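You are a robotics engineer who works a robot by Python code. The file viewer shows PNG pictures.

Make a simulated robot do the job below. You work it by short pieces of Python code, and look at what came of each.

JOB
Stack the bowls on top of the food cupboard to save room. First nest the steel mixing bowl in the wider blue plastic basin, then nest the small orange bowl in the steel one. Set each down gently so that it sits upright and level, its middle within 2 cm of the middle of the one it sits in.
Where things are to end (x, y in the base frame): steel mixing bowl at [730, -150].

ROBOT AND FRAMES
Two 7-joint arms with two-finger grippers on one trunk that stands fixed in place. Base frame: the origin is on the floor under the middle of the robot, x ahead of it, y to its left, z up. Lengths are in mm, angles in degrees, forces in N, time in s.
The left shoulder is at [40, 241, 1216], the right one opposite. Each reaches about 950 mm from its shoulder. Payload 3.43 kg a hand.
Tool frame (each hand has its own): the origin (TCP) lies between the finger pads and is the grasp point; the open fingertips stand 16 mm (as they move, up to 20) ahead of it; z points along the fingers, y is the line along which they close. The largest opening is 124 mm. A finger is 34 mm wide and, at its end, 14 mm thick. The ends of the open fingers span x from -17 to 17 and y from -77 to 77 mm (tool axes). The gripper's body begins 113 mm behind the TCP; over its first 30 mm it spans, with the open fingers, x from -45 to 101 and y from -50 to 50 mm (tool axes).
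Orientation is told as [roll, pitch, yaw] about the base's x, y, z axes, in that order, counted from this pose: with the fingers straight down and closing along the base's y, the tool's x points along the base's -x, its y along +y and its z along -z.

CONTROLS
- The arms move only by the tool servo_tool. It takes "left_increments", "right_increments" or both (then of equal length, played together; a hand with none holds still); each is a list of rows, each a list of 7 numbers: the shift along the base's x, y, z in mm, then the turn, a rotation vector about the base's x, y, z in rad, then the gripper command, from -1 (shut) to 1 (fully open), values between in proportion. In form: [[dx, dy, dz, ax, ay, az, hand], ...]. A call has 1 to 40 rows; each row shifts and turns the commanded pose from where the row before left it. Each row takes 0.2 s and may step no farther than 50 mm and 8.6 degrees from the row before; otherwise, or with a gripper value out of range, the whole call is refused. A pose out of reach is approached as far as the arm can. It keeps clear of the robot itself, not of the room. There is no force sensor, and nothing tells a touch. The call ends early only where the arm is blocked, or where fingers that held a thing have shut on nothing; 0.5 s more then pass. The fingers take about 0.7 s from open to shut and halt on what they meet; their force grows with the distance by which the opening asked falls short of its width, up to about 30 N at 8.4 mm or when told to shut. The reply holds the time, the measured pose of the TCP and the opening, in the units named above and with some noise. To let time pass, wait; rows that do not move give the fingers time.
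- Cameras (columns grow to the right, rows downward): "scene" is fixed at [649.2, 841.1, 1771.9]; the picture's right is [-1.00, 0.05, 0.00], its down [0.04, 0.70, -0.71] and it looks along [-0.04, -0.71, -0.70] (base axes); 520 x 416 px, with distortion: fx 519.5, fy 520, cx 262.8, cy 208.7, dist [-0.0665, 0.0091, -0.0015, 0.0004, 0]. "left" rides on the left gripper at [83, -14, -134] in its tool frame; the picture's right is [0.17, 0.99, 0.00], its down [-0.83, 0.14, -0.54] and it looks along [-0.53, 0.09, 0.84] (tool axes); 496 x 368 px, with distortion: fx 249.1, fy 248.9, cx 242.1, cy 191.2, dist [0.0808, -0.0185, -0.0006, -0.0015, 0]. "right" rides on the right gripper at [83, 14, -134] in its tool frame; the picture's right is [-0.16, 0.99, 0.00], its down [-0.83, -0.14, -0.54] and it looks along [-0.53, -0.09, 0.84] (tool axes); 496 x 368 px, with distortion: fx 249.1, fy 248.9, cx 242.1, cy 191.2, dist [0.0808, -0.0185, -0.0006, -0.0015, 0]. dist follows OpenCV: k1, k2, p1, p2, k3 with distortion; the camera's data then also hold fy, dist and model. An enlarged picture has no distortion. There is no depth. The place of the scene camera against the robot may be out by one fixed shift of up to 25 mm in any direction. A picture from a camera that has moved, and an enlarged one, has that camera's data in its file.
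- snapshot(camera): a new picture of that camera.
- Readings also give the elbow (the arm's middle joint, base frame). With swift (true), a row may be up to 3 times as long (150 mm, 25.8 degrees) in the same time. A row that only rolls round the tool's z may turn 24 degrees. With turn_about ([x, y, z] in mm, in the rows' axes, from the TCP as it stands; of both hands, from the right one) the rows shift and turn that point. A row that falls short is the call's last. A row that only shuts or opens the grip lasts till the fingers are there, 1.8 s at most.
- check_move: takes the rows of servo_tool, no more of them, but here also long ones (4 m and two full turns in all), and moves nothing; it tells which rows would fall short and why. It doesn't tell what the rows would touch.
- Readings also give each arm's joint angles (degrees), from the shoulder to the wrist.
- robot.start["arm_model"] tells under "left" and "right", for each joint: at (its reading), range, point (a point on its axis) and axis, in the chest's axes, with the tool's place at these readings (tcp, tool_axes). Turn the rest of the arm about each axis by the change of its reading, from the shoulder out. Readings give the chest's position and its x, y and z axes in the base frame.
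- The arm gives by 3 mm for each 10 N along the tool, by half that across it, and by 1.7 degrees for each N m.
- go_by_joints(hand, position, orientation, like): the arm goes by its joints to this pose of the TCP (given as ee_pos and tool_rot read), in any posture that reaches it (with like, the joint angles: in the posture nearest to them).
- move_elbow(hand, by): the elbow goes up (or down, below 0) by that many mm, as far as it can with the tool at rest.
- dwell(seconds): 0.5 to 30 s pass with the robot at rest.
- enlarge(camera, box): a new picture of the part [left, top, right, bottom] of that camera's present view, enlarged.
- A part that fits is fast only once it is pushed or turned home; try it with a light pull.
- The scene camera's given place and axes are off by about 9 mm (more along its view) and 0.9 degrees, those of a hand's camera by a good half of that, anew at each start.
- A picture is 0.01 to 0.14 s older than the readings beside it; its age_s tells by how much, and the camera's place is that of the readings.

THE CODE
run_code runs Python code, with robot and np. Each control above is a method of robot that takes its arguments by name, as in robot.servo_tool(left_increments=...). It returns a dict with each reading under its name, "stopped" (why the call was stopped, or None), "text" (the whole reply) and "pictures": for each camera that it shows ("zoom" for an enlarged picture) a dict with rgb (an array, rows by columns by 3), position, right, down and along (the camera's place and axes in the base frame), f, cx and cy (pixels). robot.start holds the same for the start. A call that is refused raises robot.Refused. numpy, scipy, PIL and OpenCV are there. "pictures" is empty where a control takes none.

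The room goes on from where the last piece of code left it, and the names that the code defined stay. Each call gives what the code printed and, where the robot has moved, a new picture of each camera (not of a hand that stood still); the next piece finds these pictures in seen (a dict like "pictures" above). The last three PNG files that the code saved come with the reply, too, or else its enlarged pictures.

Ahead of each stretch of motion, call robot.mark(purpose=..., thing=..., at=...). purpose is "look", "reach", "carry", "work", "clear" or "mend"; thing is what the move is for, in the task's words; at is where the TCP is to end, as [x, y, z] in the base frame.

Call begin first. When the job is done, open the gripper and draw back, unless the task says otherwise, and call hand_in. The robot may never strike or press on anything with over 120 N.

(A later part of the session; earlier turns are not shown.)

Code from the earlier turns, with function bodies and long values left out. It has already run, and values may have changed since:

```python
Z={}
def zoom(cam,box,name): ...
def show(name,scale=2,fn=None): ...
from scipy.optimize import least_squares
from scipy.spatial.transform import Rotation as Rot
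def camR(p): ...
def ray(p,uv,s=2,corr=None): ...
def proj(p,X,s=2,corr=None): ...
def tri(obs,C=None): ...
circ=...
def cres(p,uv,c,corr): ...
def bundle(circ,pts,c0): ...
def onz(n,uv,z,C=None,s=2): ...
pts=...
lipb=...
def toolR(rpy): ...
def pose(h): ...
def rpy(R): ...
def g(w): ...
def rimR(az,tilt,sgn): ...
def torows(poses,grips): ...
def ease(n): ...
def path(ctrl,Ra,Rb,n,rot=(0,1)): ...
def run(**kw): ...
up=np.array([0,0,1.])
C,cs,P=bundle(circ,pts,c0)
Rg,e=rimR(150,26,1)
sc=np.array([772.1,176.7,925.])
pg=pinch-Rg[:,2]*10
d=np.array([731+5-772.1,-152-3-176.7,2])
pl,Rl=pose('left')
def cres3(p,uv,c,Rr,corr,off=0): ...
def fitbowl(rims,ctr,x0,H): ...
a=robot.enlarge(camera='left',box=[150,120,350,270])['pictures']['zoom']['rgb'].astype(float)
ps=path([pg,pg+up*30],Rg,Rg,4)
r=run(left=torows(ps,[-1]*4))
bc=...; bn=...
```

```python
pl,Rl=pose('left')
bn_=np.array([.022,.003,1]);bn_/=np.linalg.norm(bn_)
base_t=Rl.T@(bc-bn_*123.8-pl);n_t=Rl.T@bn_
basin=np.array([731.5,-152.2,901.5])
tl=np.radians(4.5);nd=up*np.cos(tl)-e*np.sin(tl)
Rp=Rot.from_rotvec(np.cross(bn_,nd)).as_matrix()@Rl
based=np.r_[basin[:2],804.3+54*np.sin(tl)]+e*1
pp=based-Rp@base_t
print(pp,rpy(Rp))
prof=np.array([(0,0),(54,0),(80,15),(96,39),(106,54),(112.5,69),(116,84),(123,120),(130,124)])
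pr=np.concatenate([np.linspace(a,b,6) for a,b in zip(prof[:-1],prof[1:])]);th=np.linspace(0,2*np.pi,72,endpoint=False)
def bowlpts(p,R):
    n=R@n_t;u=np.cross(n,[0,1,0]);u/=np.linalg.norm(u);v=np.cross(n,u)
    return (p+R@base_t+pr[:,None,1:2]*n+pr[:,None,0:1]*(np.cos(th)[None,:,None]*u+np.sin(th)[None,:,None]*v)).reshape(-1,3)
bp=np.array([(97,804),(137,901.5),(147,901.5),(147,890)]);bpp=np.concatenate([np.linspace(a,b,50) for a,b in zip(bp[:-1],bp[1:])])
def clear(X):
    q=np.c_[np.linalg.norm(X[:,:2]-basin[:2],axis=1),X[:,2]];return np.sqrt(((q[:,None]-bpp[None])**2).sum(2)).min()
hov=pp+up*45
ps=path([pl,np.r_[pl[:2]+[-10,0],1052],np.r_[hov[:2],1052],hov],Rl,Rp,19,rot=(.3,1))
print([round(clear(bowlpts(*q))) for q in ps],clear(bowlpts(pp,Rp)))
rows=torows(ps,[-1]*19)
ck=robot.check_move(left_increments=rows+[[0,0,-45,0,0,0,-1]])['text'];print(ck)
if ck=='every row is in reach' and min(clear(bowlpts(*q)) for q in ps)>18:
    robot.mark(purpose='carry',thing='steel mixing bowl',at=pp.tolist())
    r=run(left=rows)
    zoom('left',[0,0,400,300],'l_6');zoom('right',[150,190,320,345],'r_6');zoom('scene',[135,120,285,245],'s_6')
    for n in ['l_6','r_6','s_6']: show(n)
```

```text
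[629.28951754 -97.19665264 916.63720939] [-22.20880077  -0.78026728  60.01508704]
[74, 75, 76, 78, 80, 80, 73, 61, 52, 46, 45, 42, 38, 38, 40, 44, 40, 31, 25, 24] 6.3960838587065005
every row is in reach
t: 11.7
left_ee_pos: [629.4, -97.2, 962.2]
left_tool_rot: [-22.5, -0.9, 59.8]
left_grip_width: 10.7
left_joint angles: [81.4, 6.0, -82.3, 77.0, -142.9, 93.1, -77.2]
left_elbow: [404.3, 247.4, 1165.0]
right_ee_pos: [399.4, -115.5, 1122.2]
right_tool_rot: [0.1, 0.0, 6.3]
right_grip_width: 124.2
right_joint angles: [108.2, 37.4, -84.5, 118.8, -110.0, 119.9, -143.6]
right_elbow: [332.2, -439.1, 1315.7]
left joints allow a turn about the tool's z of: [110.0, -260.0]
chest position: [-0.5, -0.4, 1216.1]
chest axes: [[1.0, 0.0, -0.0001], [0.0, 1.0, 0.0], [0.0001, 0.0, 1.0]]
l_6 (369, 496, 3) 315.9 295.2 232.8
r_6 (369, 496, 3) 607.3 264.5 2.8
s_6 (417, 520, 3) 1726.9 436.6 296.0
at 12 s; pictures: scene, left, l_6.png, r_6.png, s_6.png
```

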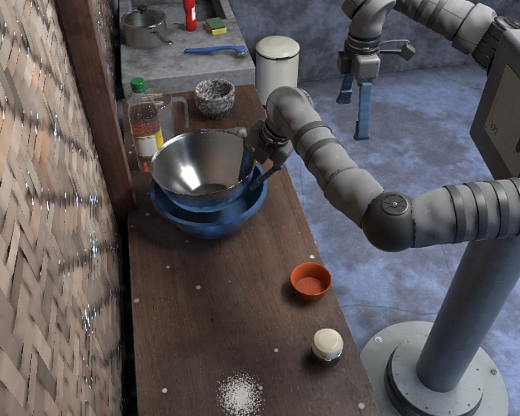

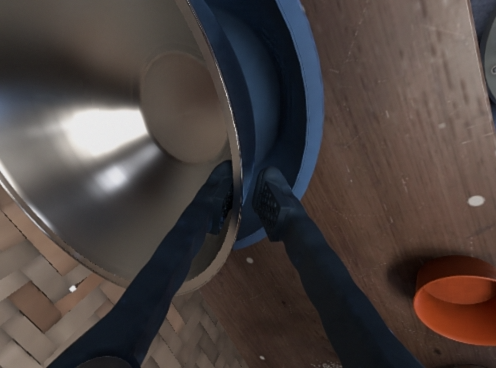

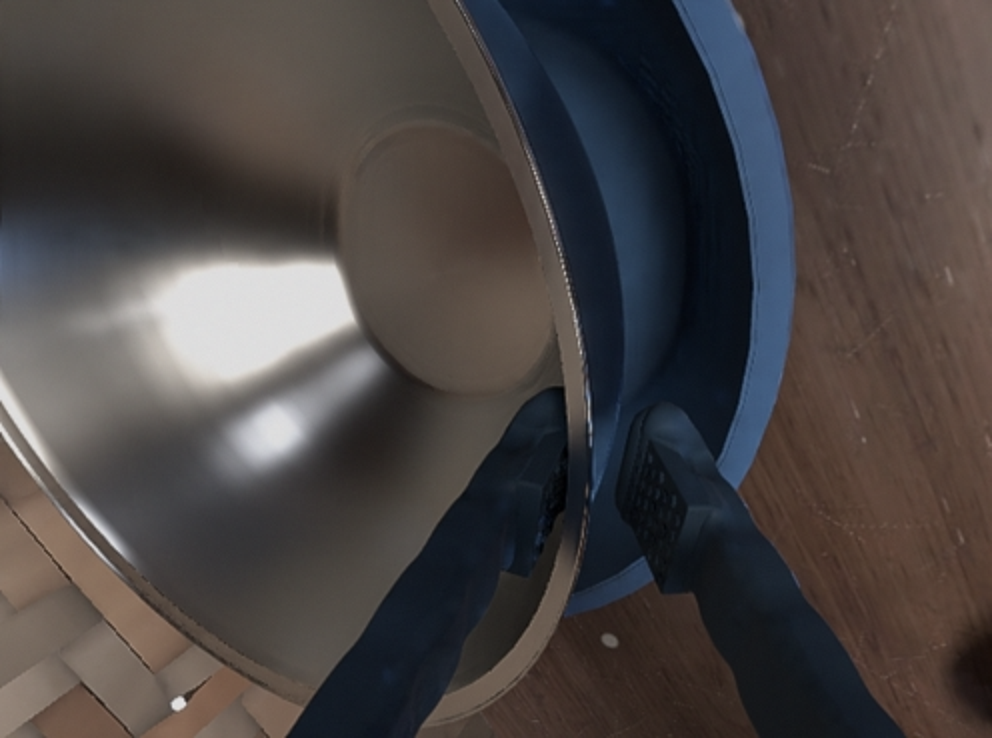

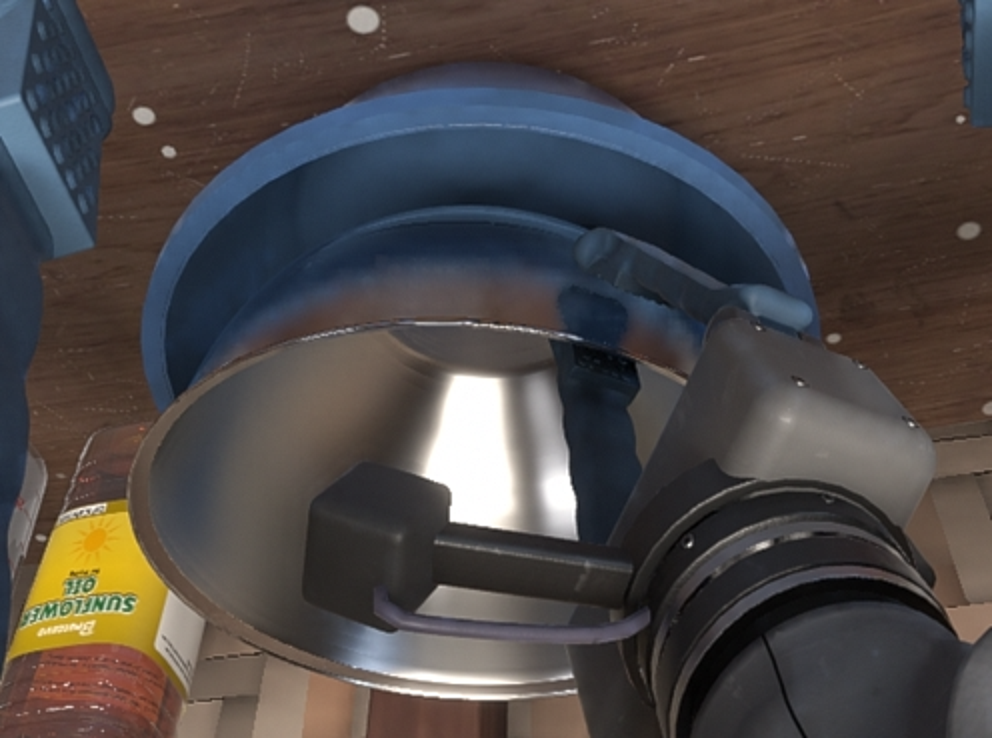

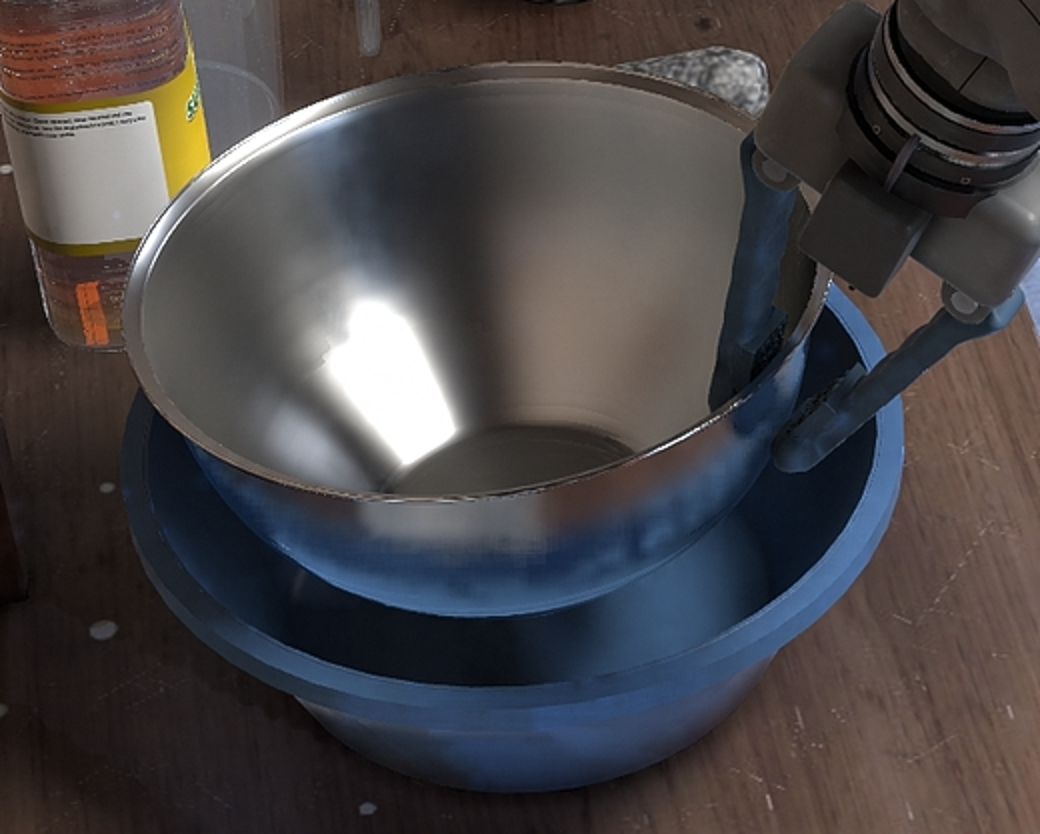

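```python
circ['blue']['l_6']=[(722,5),(760,90),(783,170),(792,250),(789,330),(770,415),(742,482),(640,587),(580,613)]
circ['blue_lip']=dict(lipb);circ['blue_lip']['l_6']=[(677,5),(718,90),(743,170),(754,260),(751,340),(737,420),(640,560),(580,592)]
pts['H']=[('l_6',(610,640)),('r_6',(961,119))]
c0={k:v for k,v in cs.items()};c0['blue_lip']=cs['blue']-[0,0,0,10]
C,cs,P=bundle(circ,pts,c0)
Rs=cs['steel'][3];H=cs['steel'][2]-P['ctr'][2]
bc,bn=fitbowl([('s_6',[(123,315),(140,245),(200,170),(280,120),(400,76),(520,61),(640,72),(740,112),(820,310),(770,378),(680,441),(560,485),(420,502),(300,487),(200,445),(140,378)],Rs,0),
('l_6',[(465,5),(516,120),(563,260),(590,400),(590,510),(563,620),(520,680),(440,724),(290,704),(200,657),(100,563),(10,444)],Rs,0),
('l_6',[(431,5),(490,120),(540,260),(565,380),(550,590),(510,655),(445,693)],cs['lip'][3],-3.9),
('r_6',[(128,495),(150,425),(220,366),(320,332),(440,321),(560,337),(680,378),(560,694),(480,699),(380,689),(280,660),(190,607),(145,555)],Rs,0)],[],[740,-157,975],H)
print('base',bc-bn*H)
pl,Rl=pose('left');print('predicted',pl+Rl@base_t,Rl@n_t)
```

```text
rms 3.587731721008215
s [ -1.4 -14.4  14. ] [ 0.05  0.33 -0.29]
l [-5.7 -4.2  5. ] [0.07 0.73 0.19]
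r [ 4.  -2.6 -5. ] [0.34 0.11 0.62]
blue [ 728.7 -151.9  898.4  146.3] [2.6 1.3 4.8 0.3]
steel [770.7 176.3 923.5 129.7] [2.  1.3 4.8 0.3]
or [498.2 112.7 844.3  45.8] [2.  0.9 4.9 0.1]
or_in [498.2 112.7 804.4  33.8] [2.  0.9 4.9 0.2]
blue_in [ 726.4 -151.7  802.3   96.6] [3.  1.9 5.4 1.7]
steel_in [771.9 179.  802.9  53.3] [2.2 1.8 5.2 0.8]
lip [770.9 176.3 919.7 122.9] [2.  1.3 4.8 0.3]
blue_lip [ 728.9 -152.1  899.8  136.8] [2.6 1.3 4.8 0.3]
A [481.4  13.6 800.2]
B [586.2 263.6 800. ]
C [622.8 346.3 800.1]
D [812.9 343.7 800. ]
E [428.7 393.2 800.1]
F [405.6 422.3 800.1]
G [759.4 442.1 800. ]
ctr [770.6 175.3 800.2]
pad_i- [ 680.5  247.7 1001.5]
pad_i+ [ 669.1  227.5 1000.4]
pad_o+ [622.6 253.3 989.2]
pad_o- [634.7 274.2 989.9]
padlow_i+ [671.4 224.9 975.9]
H [746.6  87.6 800. ]
rim centre [ 737.4 -157.4  973.3] normal [ 0.065 -0.041  0.997] tilt 4.4 rms 2.2
base [ 729.34527172 -152.37339397  850.3109182 ]
predicted [ 731.12185338 -152.17183721  854.69290289] [ 0.06233961 -0.03871363  0.99730388]
at 12 s; pictures: none, as the robot has not moved
```

```python
pts['H']=[('l_6',(610,640)),('r_6',(968,231))]
C,cs,P=bundle(circ,pts,{k:v for k,v in cs.items()})
robot.mark(purpose='carry',thing='steel mixing bowl',at=(pl-up*45.5).tolist())
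r=run(left=[[0,0,-dz,0,0,0,-1] for dz in (5,10,11,9,5.5,3,2)])
zoom('left',[0,0,400,300],'l_7');zoom('right',[220,190,320,270],'r_7');zoom('scene',[215,150,295,220],'s_7')
for n in ['l_7','r_7','s_7']: show(n)
```

```text
rms 0.7313093844072741
s [ -1.4 -14.3  13.8] [ 0.04  0.32 -0.28]
l [-5.6 -4.9  5.5] [0.05 0.71 0.2 ]
r [ 3.4 -2.9 -4.7] [0.36 0.11 0.61]
blue [ 729.  -152.5  897.6  146.4] [2.6 1.3 4.8 0.3]
steel [771.  175.9 922.6 129.8] [2.  1.3 4.8 0.3]
or [498.2 112.4 843.3  45.8] [2.  0.9 4.9 0.1]
or_in [498.2 112.4 803.3  33.9] [2.  0.9 4.9 0.2]
blue_in [ 726.7 -152.4  801.2   96.7] [3.  1.9 5.4 1.7]
steel_in [772.2 178.7 801.9  53.4] [2.2 1.8 5.3 0.8]
lip [771.2 176.  918.8 123. ] [2.  1.3 4.8 0.3]
blue_lip [ 729.2 -152.6  899.   136.9] [2.6 1.2 4.8 0.3]
A [481.4  13.1 799.1]
B [586.3 263.4 798.9]
C [623.  346.2 799. ]
D [813.3 343.5 798.9]
E [428.7 393.1 799.1]
F [405.6 422.3 799. ]
G [759.7 442.1 798.9]
ctr [770.9 175.  799.1]
pad_i- [ 680.7  247.4 1000.7]
pad_i+ [669.3 227.3 999.5]
pad_o+ [622.7 253.1 988.4]
pad_o- [634.8 274.  989.1]
padlow_i+ [671.5 224.6 975.1]
H [754.2  91.2 798.9]
t: 13.5
left_ee_pos: [630.8, -97.0, 916.2]
left_tool_rot: [-23.0, -0.8, 59.9]
left_grip_width: 10.7
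left_joint angles: [77.5, 5.9, -83.7, 76.0, -144.8, 88.7, -75.3]
left_elbow: [396.8, 249.9, 1137.9]
right_ee_pos: [399.4, -115.5, 1122.2]
right_tool_rot: [0.1, 0.0, 6.3]
right_grip_width: 124.2
right_joint angles: [108.2, 37.4, -84.5, 118.8, -110.0, 119.9, -143.6]
right_elbow: [332.2, -439.1, 1315.7]
left joints allow a turn about the tool's z of: [110.0, -260.0]
chest position: [-0.6, -0.3, 1216.1]
chest axes: [[1.0, 0.0, -0.0001], [0.0, 1.0, 0.0], [0.0001, 0.0, 1.0]]
l_7 (369, 496, 3) 315.9 295.2 232.8
r_7 (369, 496, 3) 1156.2 119.4 5.5
s_7 (417, 520, 3) 3096.8 306.5 349.9
at 13 s; pictures: scene, left, l_7.png, r_7.png, s_7.png
```

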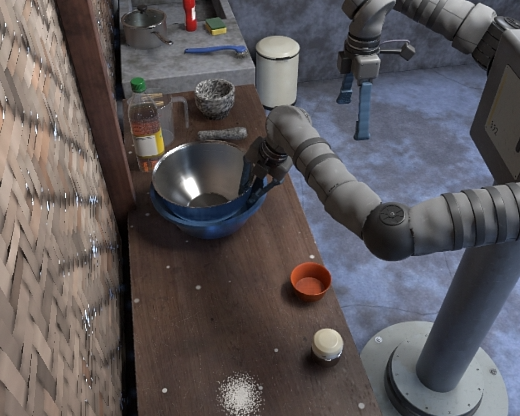

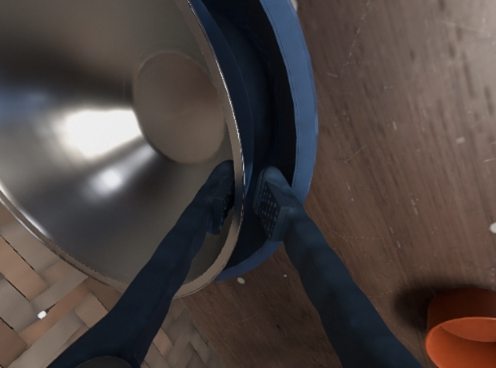

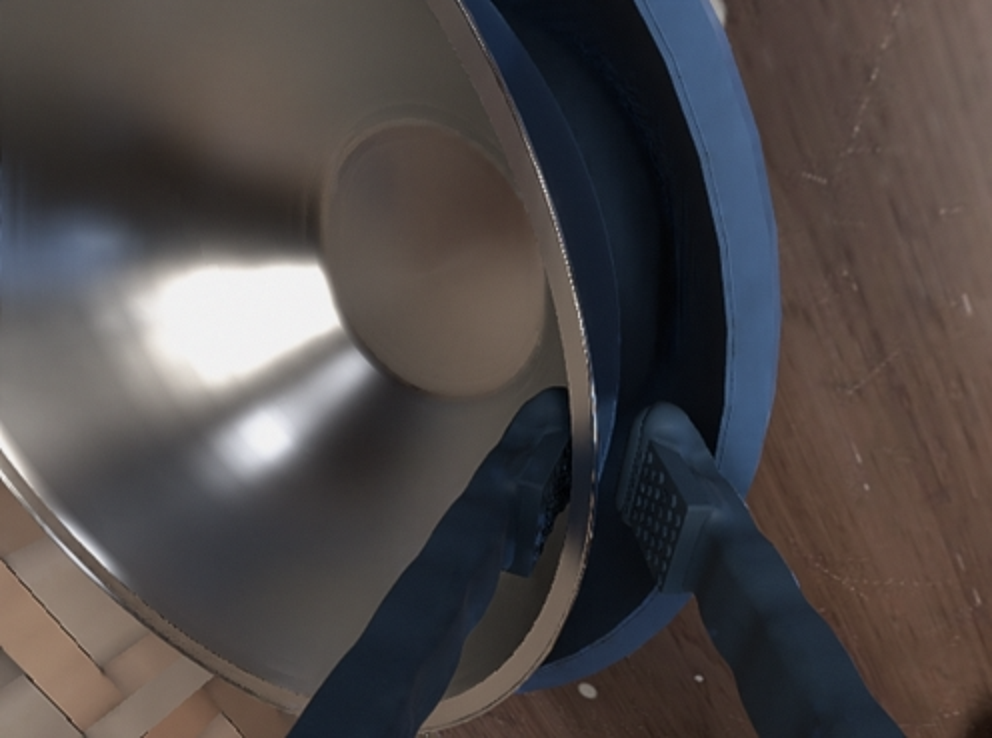

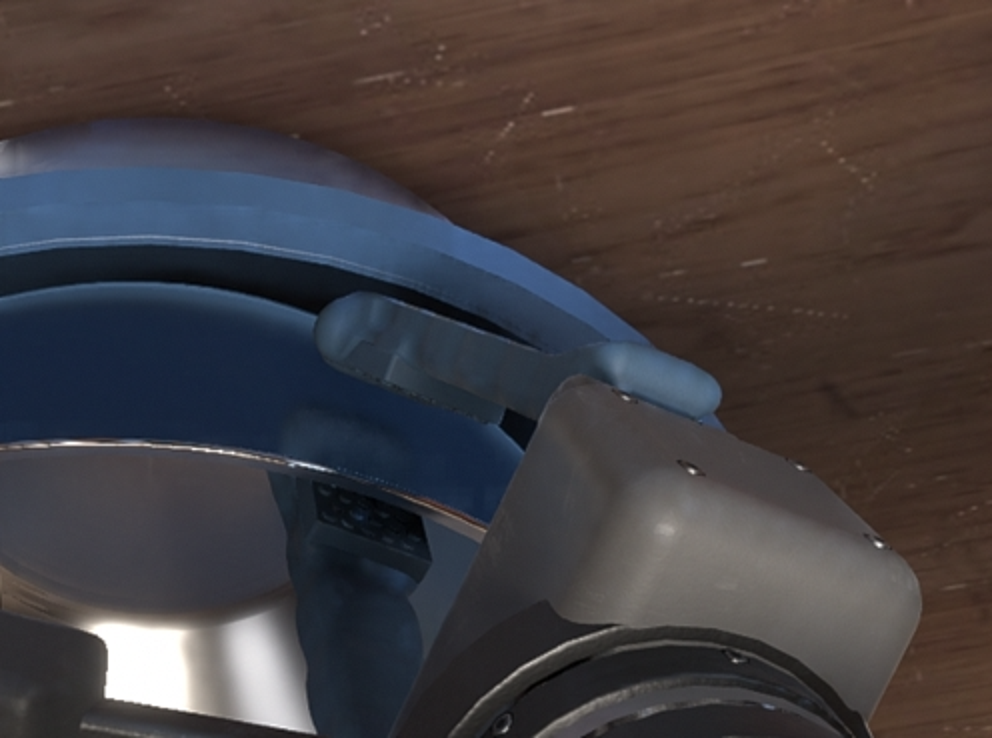

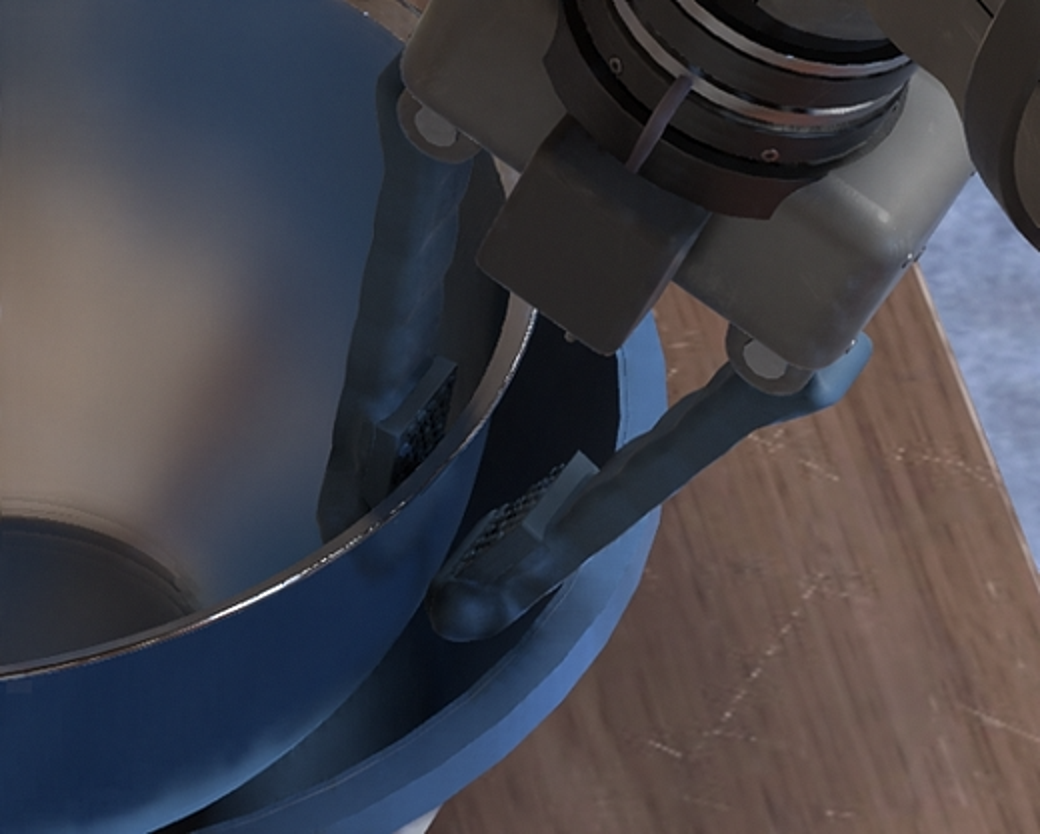

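```python
Rs=cs['steel'][3];H=cs['steel'][2]-P['ctr'][2]
bc,bn=fitbowl([('s_7',[(5,677),(120,649),(250,602),(380,526),(480,428),(536,320)],Rs,0),
('l_7',[(465,5),(519,120),(569,260),(595,400),(595,510),(570,620),(530,680),(440,730),(290,716),(200,672),(100,588),(10,477)],Rs,0),
('l_7',[(428,5),(489,120),(541,260),(567,380),(553,590),(510,660),(448,697)],cs['lip'][3],-3.9),
('r_7',[(5,446),(120,439),(250,452),(380,484),(485,524)],Rs,0)],[],[735,-155,930],H)
print('base',bc-bn*H)
pl,Rl=pose('left')
X,err=tri([('r_7',(348,335)),('l_7',(664,430))],C);print(X,err,np.linalg.norm(X[:2]-cs['blue'][:2]),cs['blue_lip'])
```

```text
rim centre [ 740.1 -155.5  932.3] normal [ 0.023 -0.044  0.999] tilt 2.8 rms 3.2
base [ 737.31171384 -150.10556963  808.90413845]
[ 617.75474211 -102.51044178  900.2479595 ] [np.float64(0.1), np.float64(0.1)] 121.9309012898435 [ 729.18775904 -152.59536645  898.97081567  136.88661271]
at 13 s; pictures: none, as the robot has not moved
```

```python
robot.mark(purpose='clear',thing='steel mixing bowl',at=pl.tolist())
r=run(left=[[0,0,0,0,0,0,g(18)]])
zoom('left',[0,0,400,300],'l_8');zoom('right',[150,190,320,335],'r_8');zoom('scene',[135,125,285,245],'s_8')
for n in ['l_8','r_8','s_8']: show(n)
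```

```text
t: 14.3
left_ee_pos: [630.0, -97.1, 917.3]
left_tool_rot: [-22.1, -0.8, 60.0]
left_grip_width: 18.1
left_joint angles: [77.8, 5.6, -83.8, 75.4, -144.2, 89.3, -75.8]
left_elbow: [399.2, 244.1, 1141.6]
right_ee_pos: [399.1, -115.4, 1122.3]
right_tool_rot: [0.1, 0.0, 6.3]
right_grip_width: 124.2
right_joint angles: [108.2, 37.4, -84.5, 118.8, -110.0, 119.9, -143.6]
right_elbow: [334.5, -441.2, 1317.1]
left joints allow a turn about the tool's z of: [110.0, -260.0]
chest position: [-0.9, -0.3, 1216.1]
chest axes: [[1.0, 0.0, 0.0002], [0.0, 1.0, 0.0], [-0.0002, 0.0, 1.0]]
l_8 (369, 496, 3) 315.9 295.2 232.8
r_8 (369, 496, 3) 647.5 265.6 3.0
s_8 (417, 520, 3) 1791.5 443.2 290.6
at 14 s; pictures: scene, left, l_8.png, r_8.png, s_8.png
```

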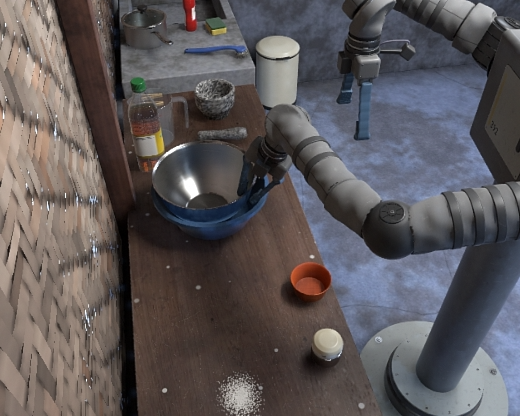

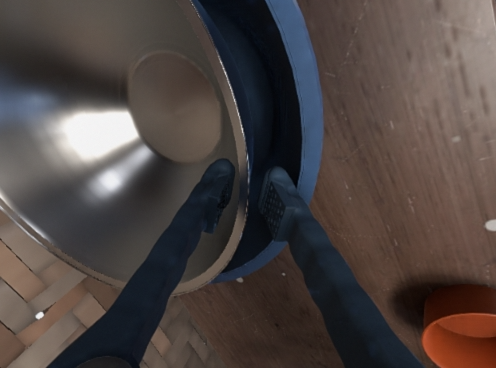

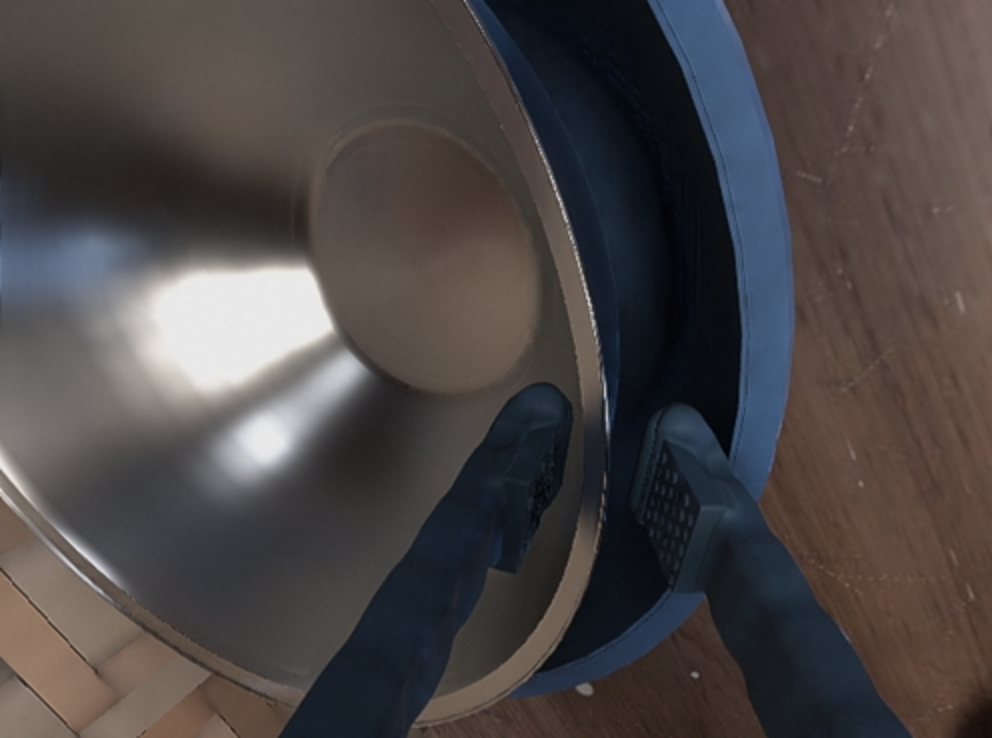

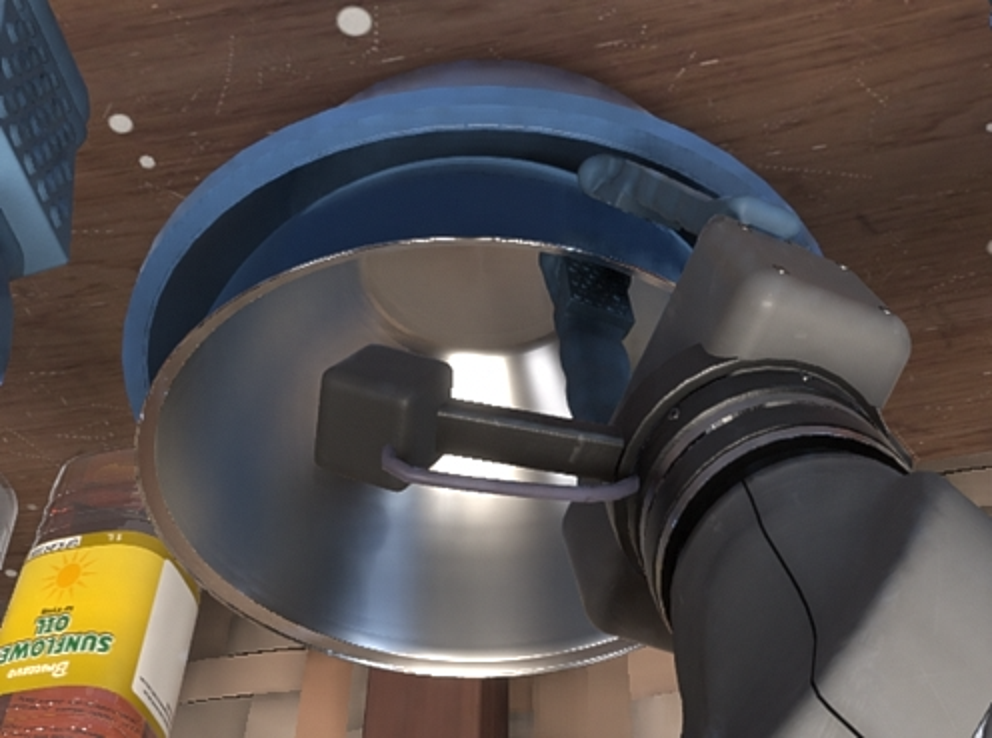

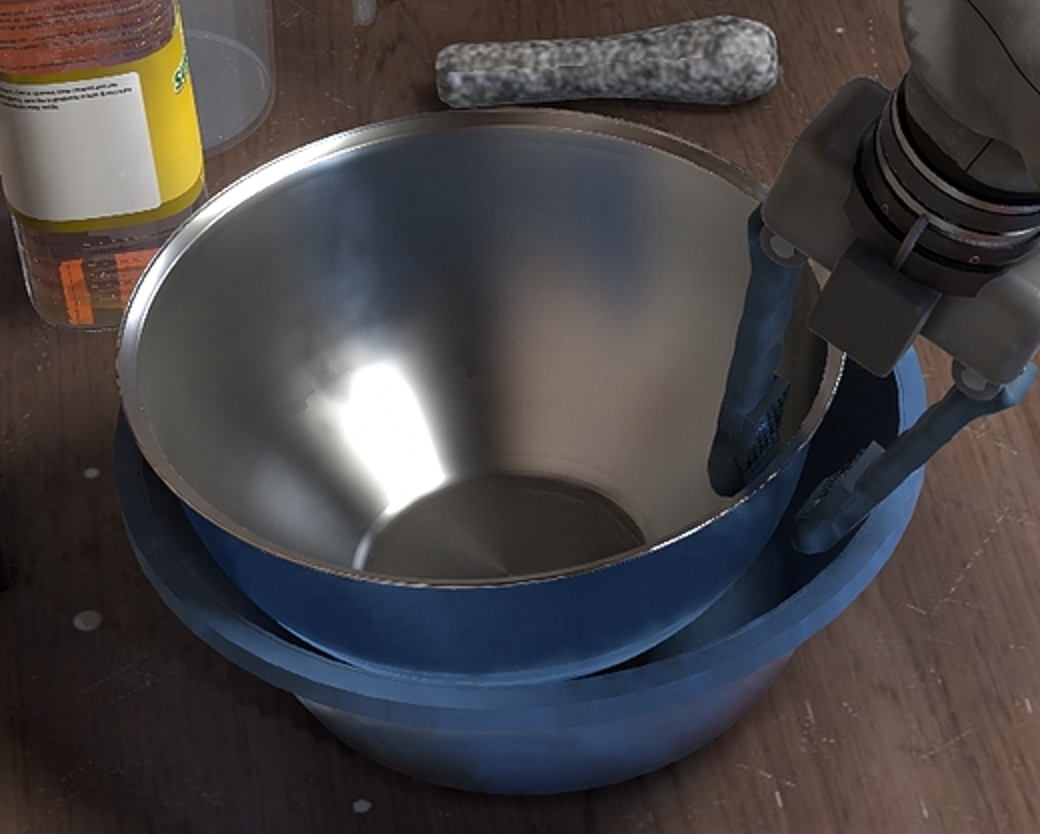

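```python
pl,Rl=pose('left')
park=np.array([400,380,1120.]);Rpark=toolR([0,0,45])
robot.mark(purpose='clear',thing='steel mixing bowl',at=park.tolist())
ps=path([pl,pl-Rl[:,2]*60,pl-Rl[:,2]*190,park],Rl,Rpark,19,rot=(.15,1))
w=[23,31,38,44,48,54,62,72,84,96,108,120]+[124]*7
print([round(np.linalg.norm(q[0]-pl)) for q in ps])
rows=torows(ps,[g(x) for x in w])
ck=robot.check_move(left_increments=rows)['text'];print(ck)
if ck=='every row is in reach':
    r=run(left=rows)
    zoom('right',[150,190,320,335],'r_9');zoom('scene',[135,125,285,245],'s_9')
    for n in ['r_9','s_9']: show(n)
```

```text
[0, 5, 20, 42, 72, 109, 147, 181, 218, 257, 300, 343, 386, 427, 465, 499, 527, 549, 562, 567]
every row is in reach
t: 18.7
left_ee_pos: [398.6, 380.3, 1117.2]
left_tool_rot: [-0.4, 0.0, 45.1]
left_grip_width: 123.8
left_joint angles: [111.8, 75.2, -89.4, 118.6, -123.9, 134.0, -138.7]
left_elbow: [155.5, 585.6, 1262.9]
right_ee_pos: [399.3, -115.4, 1122.3]
right_tool_rot: [0.1, 0.0, 6.3]
right_grip_width: 124.2
right_joint angles: [108.2, 37.4, -84.5, 118.8, -110.0, 119.9, -143.6]
right_elbow: [331.7, -440.4, 1316.4]
left joints allow a turn about the tool's z of: [30.0, -330.0]
chest position: [-0.7, -0.3, 1216.1]
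chest axes: [[1.0, 0.0, 0.0], [0.0, 1.0, 0.0], [0.0, 0.0, 1.0]]
r_9 (369, 496, 3) 647.5 265.6 3.0
s_9 (417, 520, 3) 1791.5 443.2 290.6
at 19 s; pictures: scene, left, r_9.png, s_9.png
```

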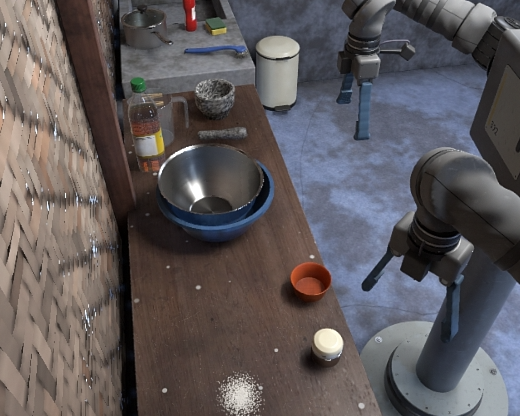

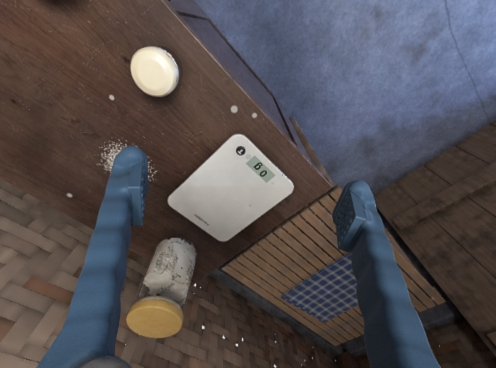

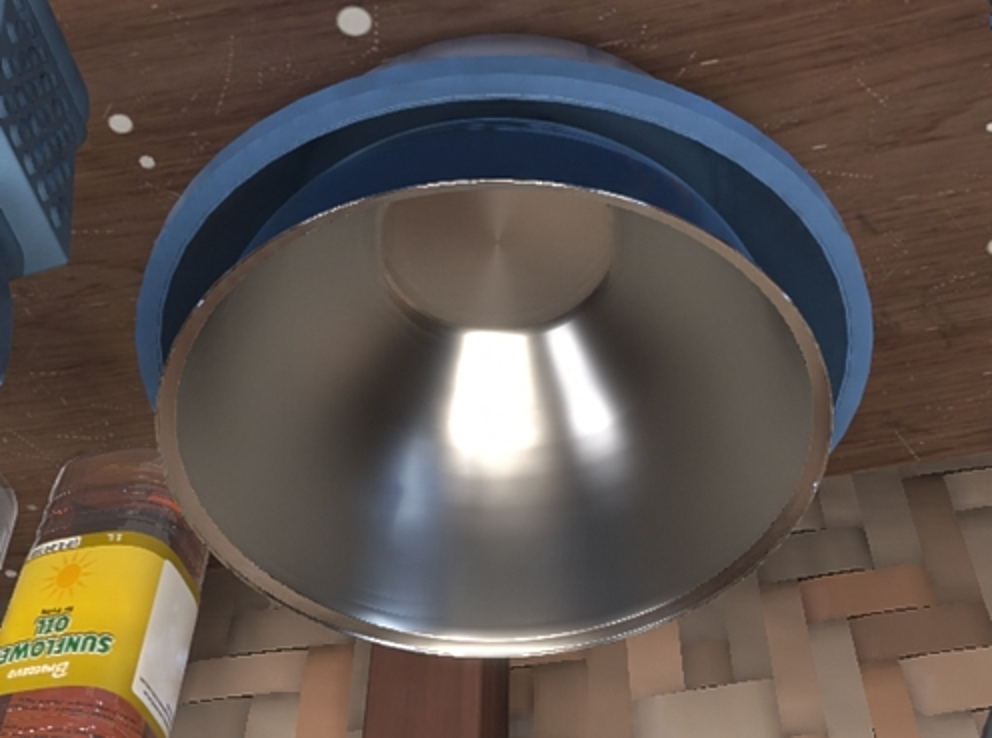

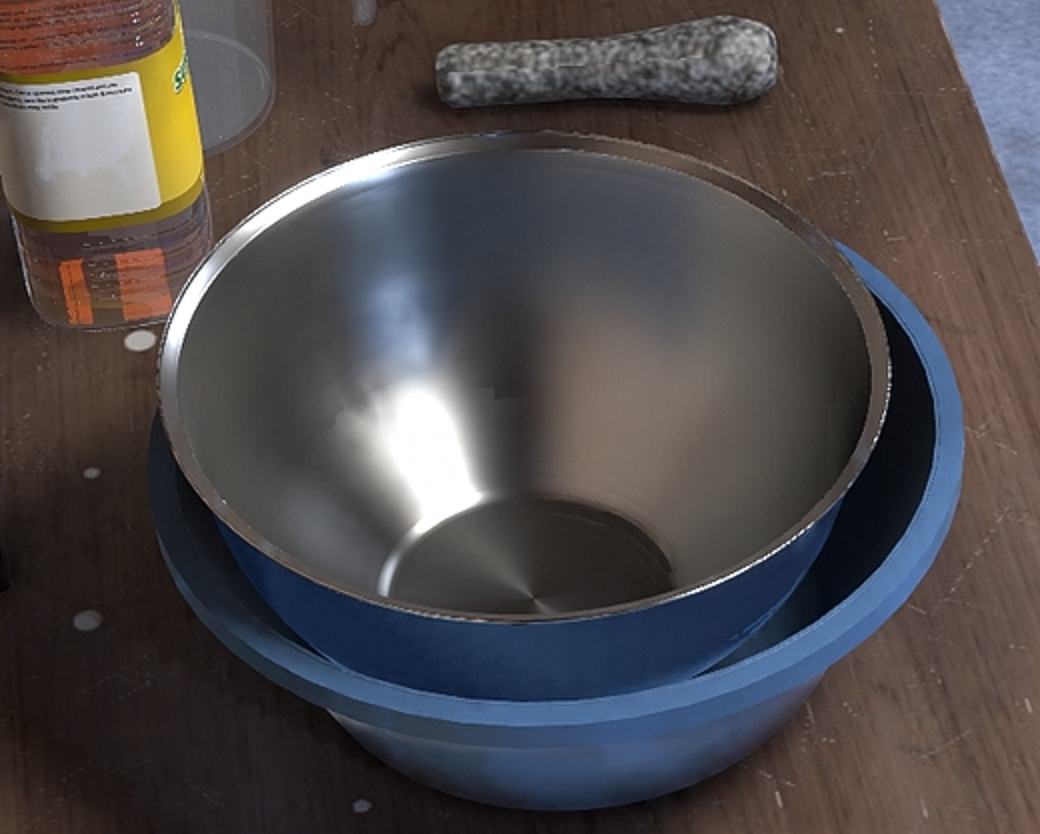

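```python
bc,bn=fitbowl([('s_9',[(156,380),(175,305),(230,232),(320,173),(430,139),(540,130),(660,145),(770,194),(850,264),(891,370),(872,455),(810,531),(700,594),(520,624),(380,606),(270,558),(190,480)],Rs,0),
('r_9',[(155,420),(175,335),(240,260),(350,203),(490,179),(620,195),(730,246),(800,315),(833,415),(810,505),(750,575),(640,635),(490,659),(350,636),(240,578),(178,505)],Rs,0)],[('s_9',(536,598)),('r_9',(498,243))],[720,-150,928],H)
print('steel base',bc-bn*H)
bb,bbn=fitbowl([('s_9',[(880,300),(920,360),(936,430),(918,510),(860,588),(760,655),(640,692),(540,699),(420,688),(300,645),(220,581),(178,510)],cs['blue_lip'][3],0),
('r_9',[(161,330),(180,262),(250,178),(350,124),(500,97),(640,117),(750,173),(820,247),(849,330),(840,390)],cs['blue_lip'][3],0)],[],[715,-146,899],0)
print('before:');_=fitbowl([('s_8',[(116,360),(137,285),(190,215),(280,153),(400,116),(500,108),(620,120),(730,166),(830,420),(770,487),(660,555),(480,586),(340,572),(230,530),(150,460)],Rs,0),
('r_8',[(135,465),(160,372),(230,300),(330,256),(460,237),(580,251),(670,282),(630,650),(480,677),(350,659),(240,612),(165,545)],Rs,0)],[],[735,-150,928],H)
```

```text
rim centre [ 722.3 -145.2  928.5] normal [-0.048  0.019  0.999] tilt 2.9 rms 1.7
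steel base [ 728.14247605 -147.45975919  805.09594273]
rim centre [ 713.7 -141.5  899.4] normal [-0.008 -0.002  1.   ] tilt 0.5 rms 1.3
before:
rim centre [ 737.3 -155.7  933.6] normal [-0.004  0.001  1.   ] tilt 0.2 rms 2.4
at 19 s; pictures: none, as the robot has not moved
```

```python
def ease(n,k=3.5):
    i=np.arange(n)+.5;v=np.minimum(1,np.minimum(i,n-i)/k);return np.r_[0,np.cumsum(v)]/v.sum()
Rm,em=rimR(170,8,-1)
er=em-bn*(bn@em);er/=np.linalg.norm(er)
pinch=bc+er*123.5-bn*11
pm=pinch-Rm[:,2]*10;pre=pm-Rm[:,2]*55
p0,Ra=pose('right')
ps=path([p0,pre+up*120,pre],Ra,Rm,17)
rows=torows(ps,[g(w) for w in np.interp(range(17),[0,11],[117,34])])
ck=robot.check_move(right_increments=rows+torows([(pre,Rm),(pm,Rm)],[g(34)]))['text'];print(ck,pm,pre)
if ck=='every row is in reach':
    robot.mark(purpose='mend',thing='steel mixing bowl',at=pm.tolist())
    r=run(right=rows)
    zoom('right',[130,0,496,300],'r_10');zoom('right',[0,60,300,368],'r_10b');zoom('scene',[135,125,285,245],'s_10')
    for n in ['r_10','r_10b','s_10']: show(n)
```

```text
every row is in reach [ 599.93901292 -123.76850319  921.22929037] [ 592.40078174 -122.43930964  975.69403415]
t: 22.4
left_ee_pos: [398.7, 380.2, 1117.1]
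left_tool_rot: [-0.4, 0.0, 45.2]
left_grip_width: 123.8
left_joint angles: [111.8, 75.1, -89.4, 118.6, -124.0, 134.0, -138.7]
left_elbow: [155.5, 585.6, 1262.9]
right_ee_pos: [592.5, -122.3, 976.7]
right_tool_rot: [8.2, 0.0, -100.1]
right_grip_width: 34.0
right_joint angles: [85.4, 29.2, -82.8, 91.3, -138.7, 113.0, -55.9]
right_elbow: [372.1, -391.6, 1191.9]
right joints allow a turn about the tool's z of: [240.0, -130.0]
chest position: [-0.7, -0.3, 1216.1]
chest axes: [[1.0, 0.0, 0.0], [0.0, 1.0, 0.0], [0.0, 0.0, 1.0]]
r_10 (369, 496, 3) 316.4 180.3 232.9
r_10b (369, 496, 3) 307.1 306.1 158.0
s_10 (417, 520, 3) 1791.5 443.2 290.6
at 22 s; pictures: scene, right, r_10.png, r_10b.png, s_10.png
```

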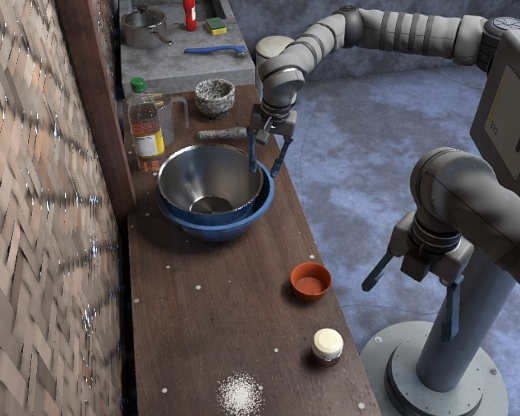

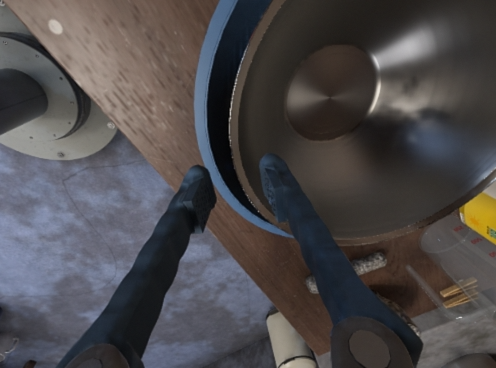

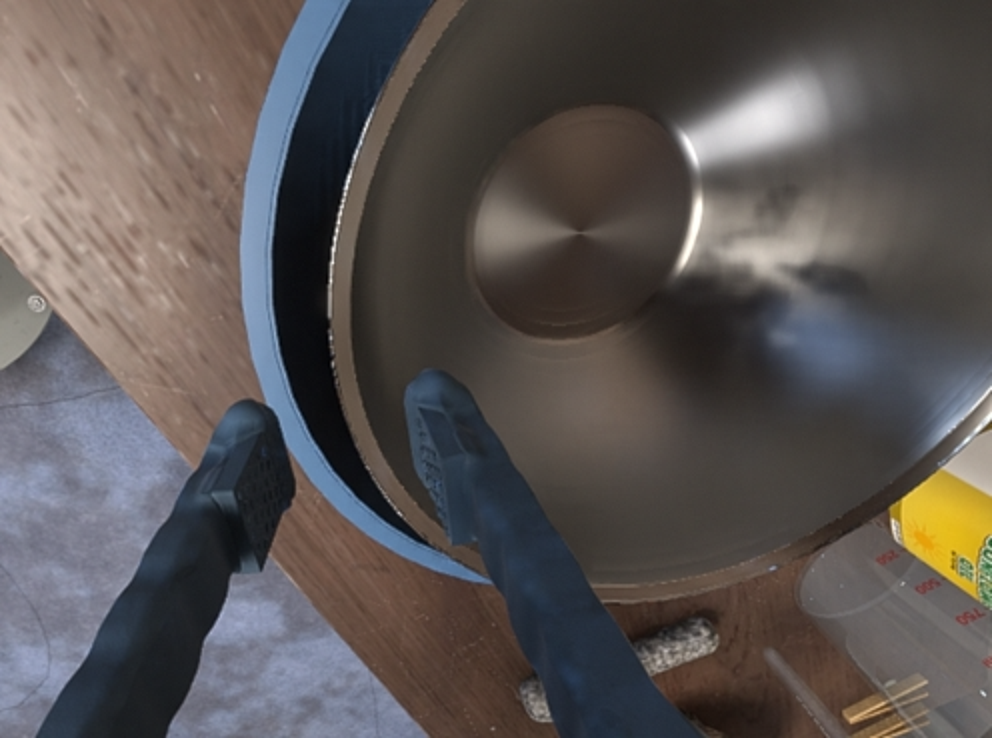

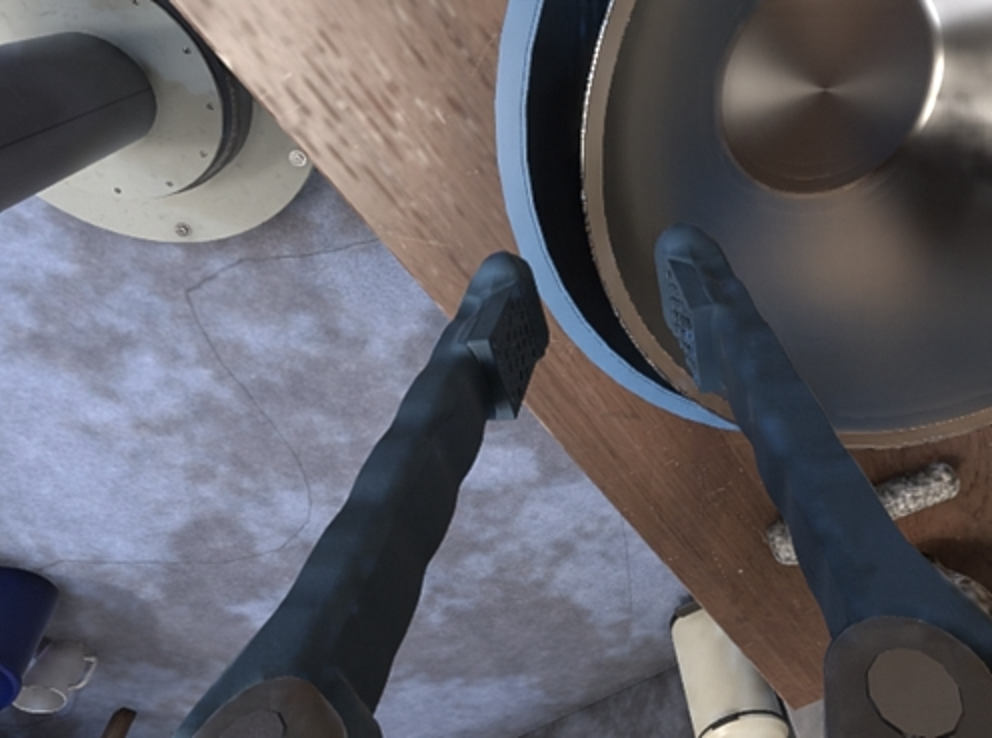

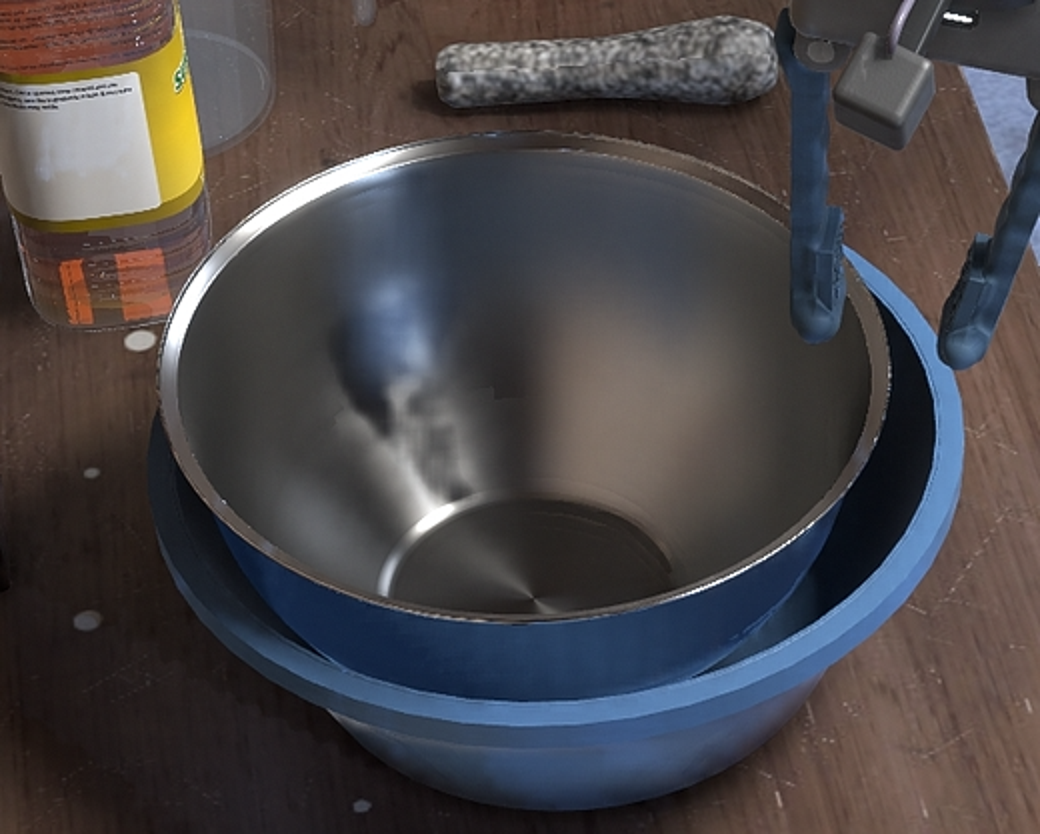

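```python
def cres(p,uv,c,corr):
    return cres3(p,uv,np.r_[c[:3],c[4:6] if len(c)>4 else [0,0]],c[3],corr)
def bundle(circ,pts,c0,C0=None,quiet=()):
    cn=list(circ);pn=list(pts);idx=np.r_[0,np.cumsum([len(c0[k]) for k in cn])]+18
    x0=np.r_[np.concatenate([C0[k]*[1,1,1,1e3,1e3,1e3] for k in 'slr']),np.concatenate([c0[k] for k in cn]),np.concatenate([tri(pts[k],C0)[0] for k in pn])]
    def unp(x):
        C={k:x[6*i:6*i+6]*[1,1,1,.001,.001,.001] for i,k in enumerate('slr')}
        cs={k:x[idx[i]:idx[i+1]] for i,k in enumerate(cn)};o=idx[-1]
        return C,cs,{k:x[o+3*i:o+3*i+3] for i,k in enumerate(pn)}
    def f(x):
        C,cs,P=unp(x);r=[x[:6]/[13,13,15,10,10,10],x[6:12]/[3,3,4,5.5,5.5,5.5],x[12:18]/[3,3,4,5.5,5.5,5.5]]
        for k in cn:
            for n,uv in circ[k].items(): r.append(cres(Z[n],uv,cs[k],C[n[0]])/(5 if k in('blue_in','steel_in') else 2.5))
        for k in pn:
            for n,uv in pts[k]: r.append((proj(Z[n],P[k],corr=C[n[0]])[0]-uv)/2)
        zs=np.array([P[k][2] for k in pn if len(k)==1]); r.append((zs-zs.mean())/0.5)
        return np.concatenate(r)
    s=least_squares(f,x0,loss='soft_l1',max_nfev=25)
    C,cs,P=unp(s.x)
    print('rms',np.sqrt(np.mean(s.fun**2)))
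    for k in C: print(k,C[k][:3].round(1),np.degrees(C[k][3:]).round(2))
    for k in cs: print(k,cs[k].round(1))
    for k in P:
        if not k.startswith('pad'): print(k,P[k].round(1))
    return C,cs,P
np.set_printoptions(suppress=True)
circ['steel2']={'s_9':[(156,380),(175,305),(230,232),(320,173),(430,139),(540,130),(660,145),(770,194),(850,264),(891,370),(872,455),(810,531),(700,594),(520,624),(380,606),(270,558),(190,480)],
'r_9':[(155,420),(175,335),(240,260),(350,203),(490,179),(620,195),(730,246),(800,315),(833,415),(810,505),(750,575),(640,635),(490,659),(350,636),(240,578),(178,505)],
'r_10':[(431,4),(376,100),(340,200),(327,310),(338,400),(370,475),(425,542),(620,604),(700,595),(780,569),(900,501),(985,425)]}
circ['blue2']={'s_9':[(880,300),(920,360),(936,430),(918,510),(860,588),(760,655),(640,692),(540,699),(420,688),(300,645),(220,581),(178,510)],
'r_9':[(161,330),(180,262),(250,178),(350,124),(500,97),(640,117),(750,173),(820,247),(849,330),(840,390)],
'r_10':[(342,4),(296,100),(271,200),(270,300),(290,390),(330,465),(385,520),(450,560)]}
pts['ctr2']=[('s_9',(536,598)),('r_9',(498,243)),('r_10',(580,233))]
pts['rb_i']=[('s_10',(817,323)),('r_10',(434,395))];pts['rb_o']=[('s_10',(961,349)),('r_10',(247,425))]
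c0=dict(cs);c0['steel2']=np.r_[bc,Rs,-19,-48];c0['blue2']=np.r_[bb,137]
C,cs,P=bundle(circ,pts,c0,C)
pr_,Rr_=pose('right')
for k in('rb_i','rb_o'):print(k,(Rr_.T@(P[k]-pr_)).round(1))
```

```text
rms 0.5994790689106555
s [ -0.9 -12.8  14.2] [ 0.1   0.27 -0.27]
l [-5.7 -5.1  6.2] [0.04 0.68 0.14]
r [ 3.3 -3.  -3.8] [0.3  0.11 0.54]
blue [ 729.6 -152.6  897.3  146.5]
steel [771.4 175.9 922.1 129.9]
or [498.7 112.1 842.5  45.8]
or_in [498.7 112.  802.6  33.9]
blue_in [ 727.4 -152.5  801.1   96.6]
steel_in [772.7 178.6 801.4  53.4]
lip [771.6 176.  918.2 123.1]
blue_lip [ 729.8 -152.6  898.7  136.9]
steel2 [ 723.1 -145.6  927.8  129.9  -18.5  -48.8]
blue2 [ 713.8 -141.2  899.   136.8]
A [482.   12.7 798.4]
B [586.7 263.2 798.2]
C [623.4 346.1 798.2]
D [813.7 343.4 798.2]
E [429.  392.8 798.3]
F [406.  422.  798.2]
G [760.  442.1 798.2]
ctr [771.4 175.  798.8]
H [754.9  91.2 798.2]
ctr2 [ 728.  -146.9  806.9]
rb_i [ 620.5 -115.5  967. ]
rb_o [ 571.7 -106.4  961.1]
rb_i [11.6 24.7 13.4]
rb_o [ 12.  -25.2  12.1]
at 22 s; pictures: none, as the robot has not moved
```

```python
bc=cs['steel2'][:3];bn=Rot.from_rotvec(np.r_[cs['steel2'][4:]/1000,0]).as_matrix()[:,2]
er=em-bn*(bn@em);er/=np.linalg.norm(er)
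pinch=bc+er*123.5-bn*11
pm=pinch-Rm[:,2]*11;print(pm)
robot.mark(purpose='mend',thing='steel mixing bowl',at=pm.tolist())
ps=path([pr_,pm],Rr_,Rm,6)
r=run(right=torows(ps,[g(34)]*2+[g(28)]*4)+[[0,0,0,0,0,0,-1]])
zoom('right',[130,0,496,300],'r_11');zoom('scene',[135,125,285,245],'s_11')
for n in ['r_11','s_11']: show(n)
```

```text
[ 600.67760749 -124.14083792  921.4288475 ]
t: 24.7
left_ee_pos: [398.7, 380.2, 1117.1]
left_tool_rot: [-0.4, 0.0, 45.2]
left_grip_width: 123.8
left_joint angles: [111.8, 75.1, -89.4, 118.6, -124.0, 134.0, -138.7]
left_elbow: [155.5, 585.6, 1262.9]
right_ee_pos: [601.6, -124.0, 922.0]
right_tool_rot: [8.3, -0.2, -99.9]
right_grip_width: 2.8
right_joint angles: [80.3, 28.5, -84.1, 88.7, -140.5, 107.1, -54.6]
right_elbow: [372.0, -388.3, 1160.5]
right joints allow a turn about the tool's z of: [240.0, -130.0]
chest position: [-0.7, -0.3, 1216.1]
chest axes: [[1.0, 0.0001, 0.0], [-0.0001, 1.0, 0.0], [0.0, 0.0, 1.0]]
r_11 (369, 496, 3) 316.4 180.3 232.9
s_11 (417, 520, 3) 1791.5 443.2 290.6
at 25 s; pictures: scene, right, r_11.png, s_11.png
```

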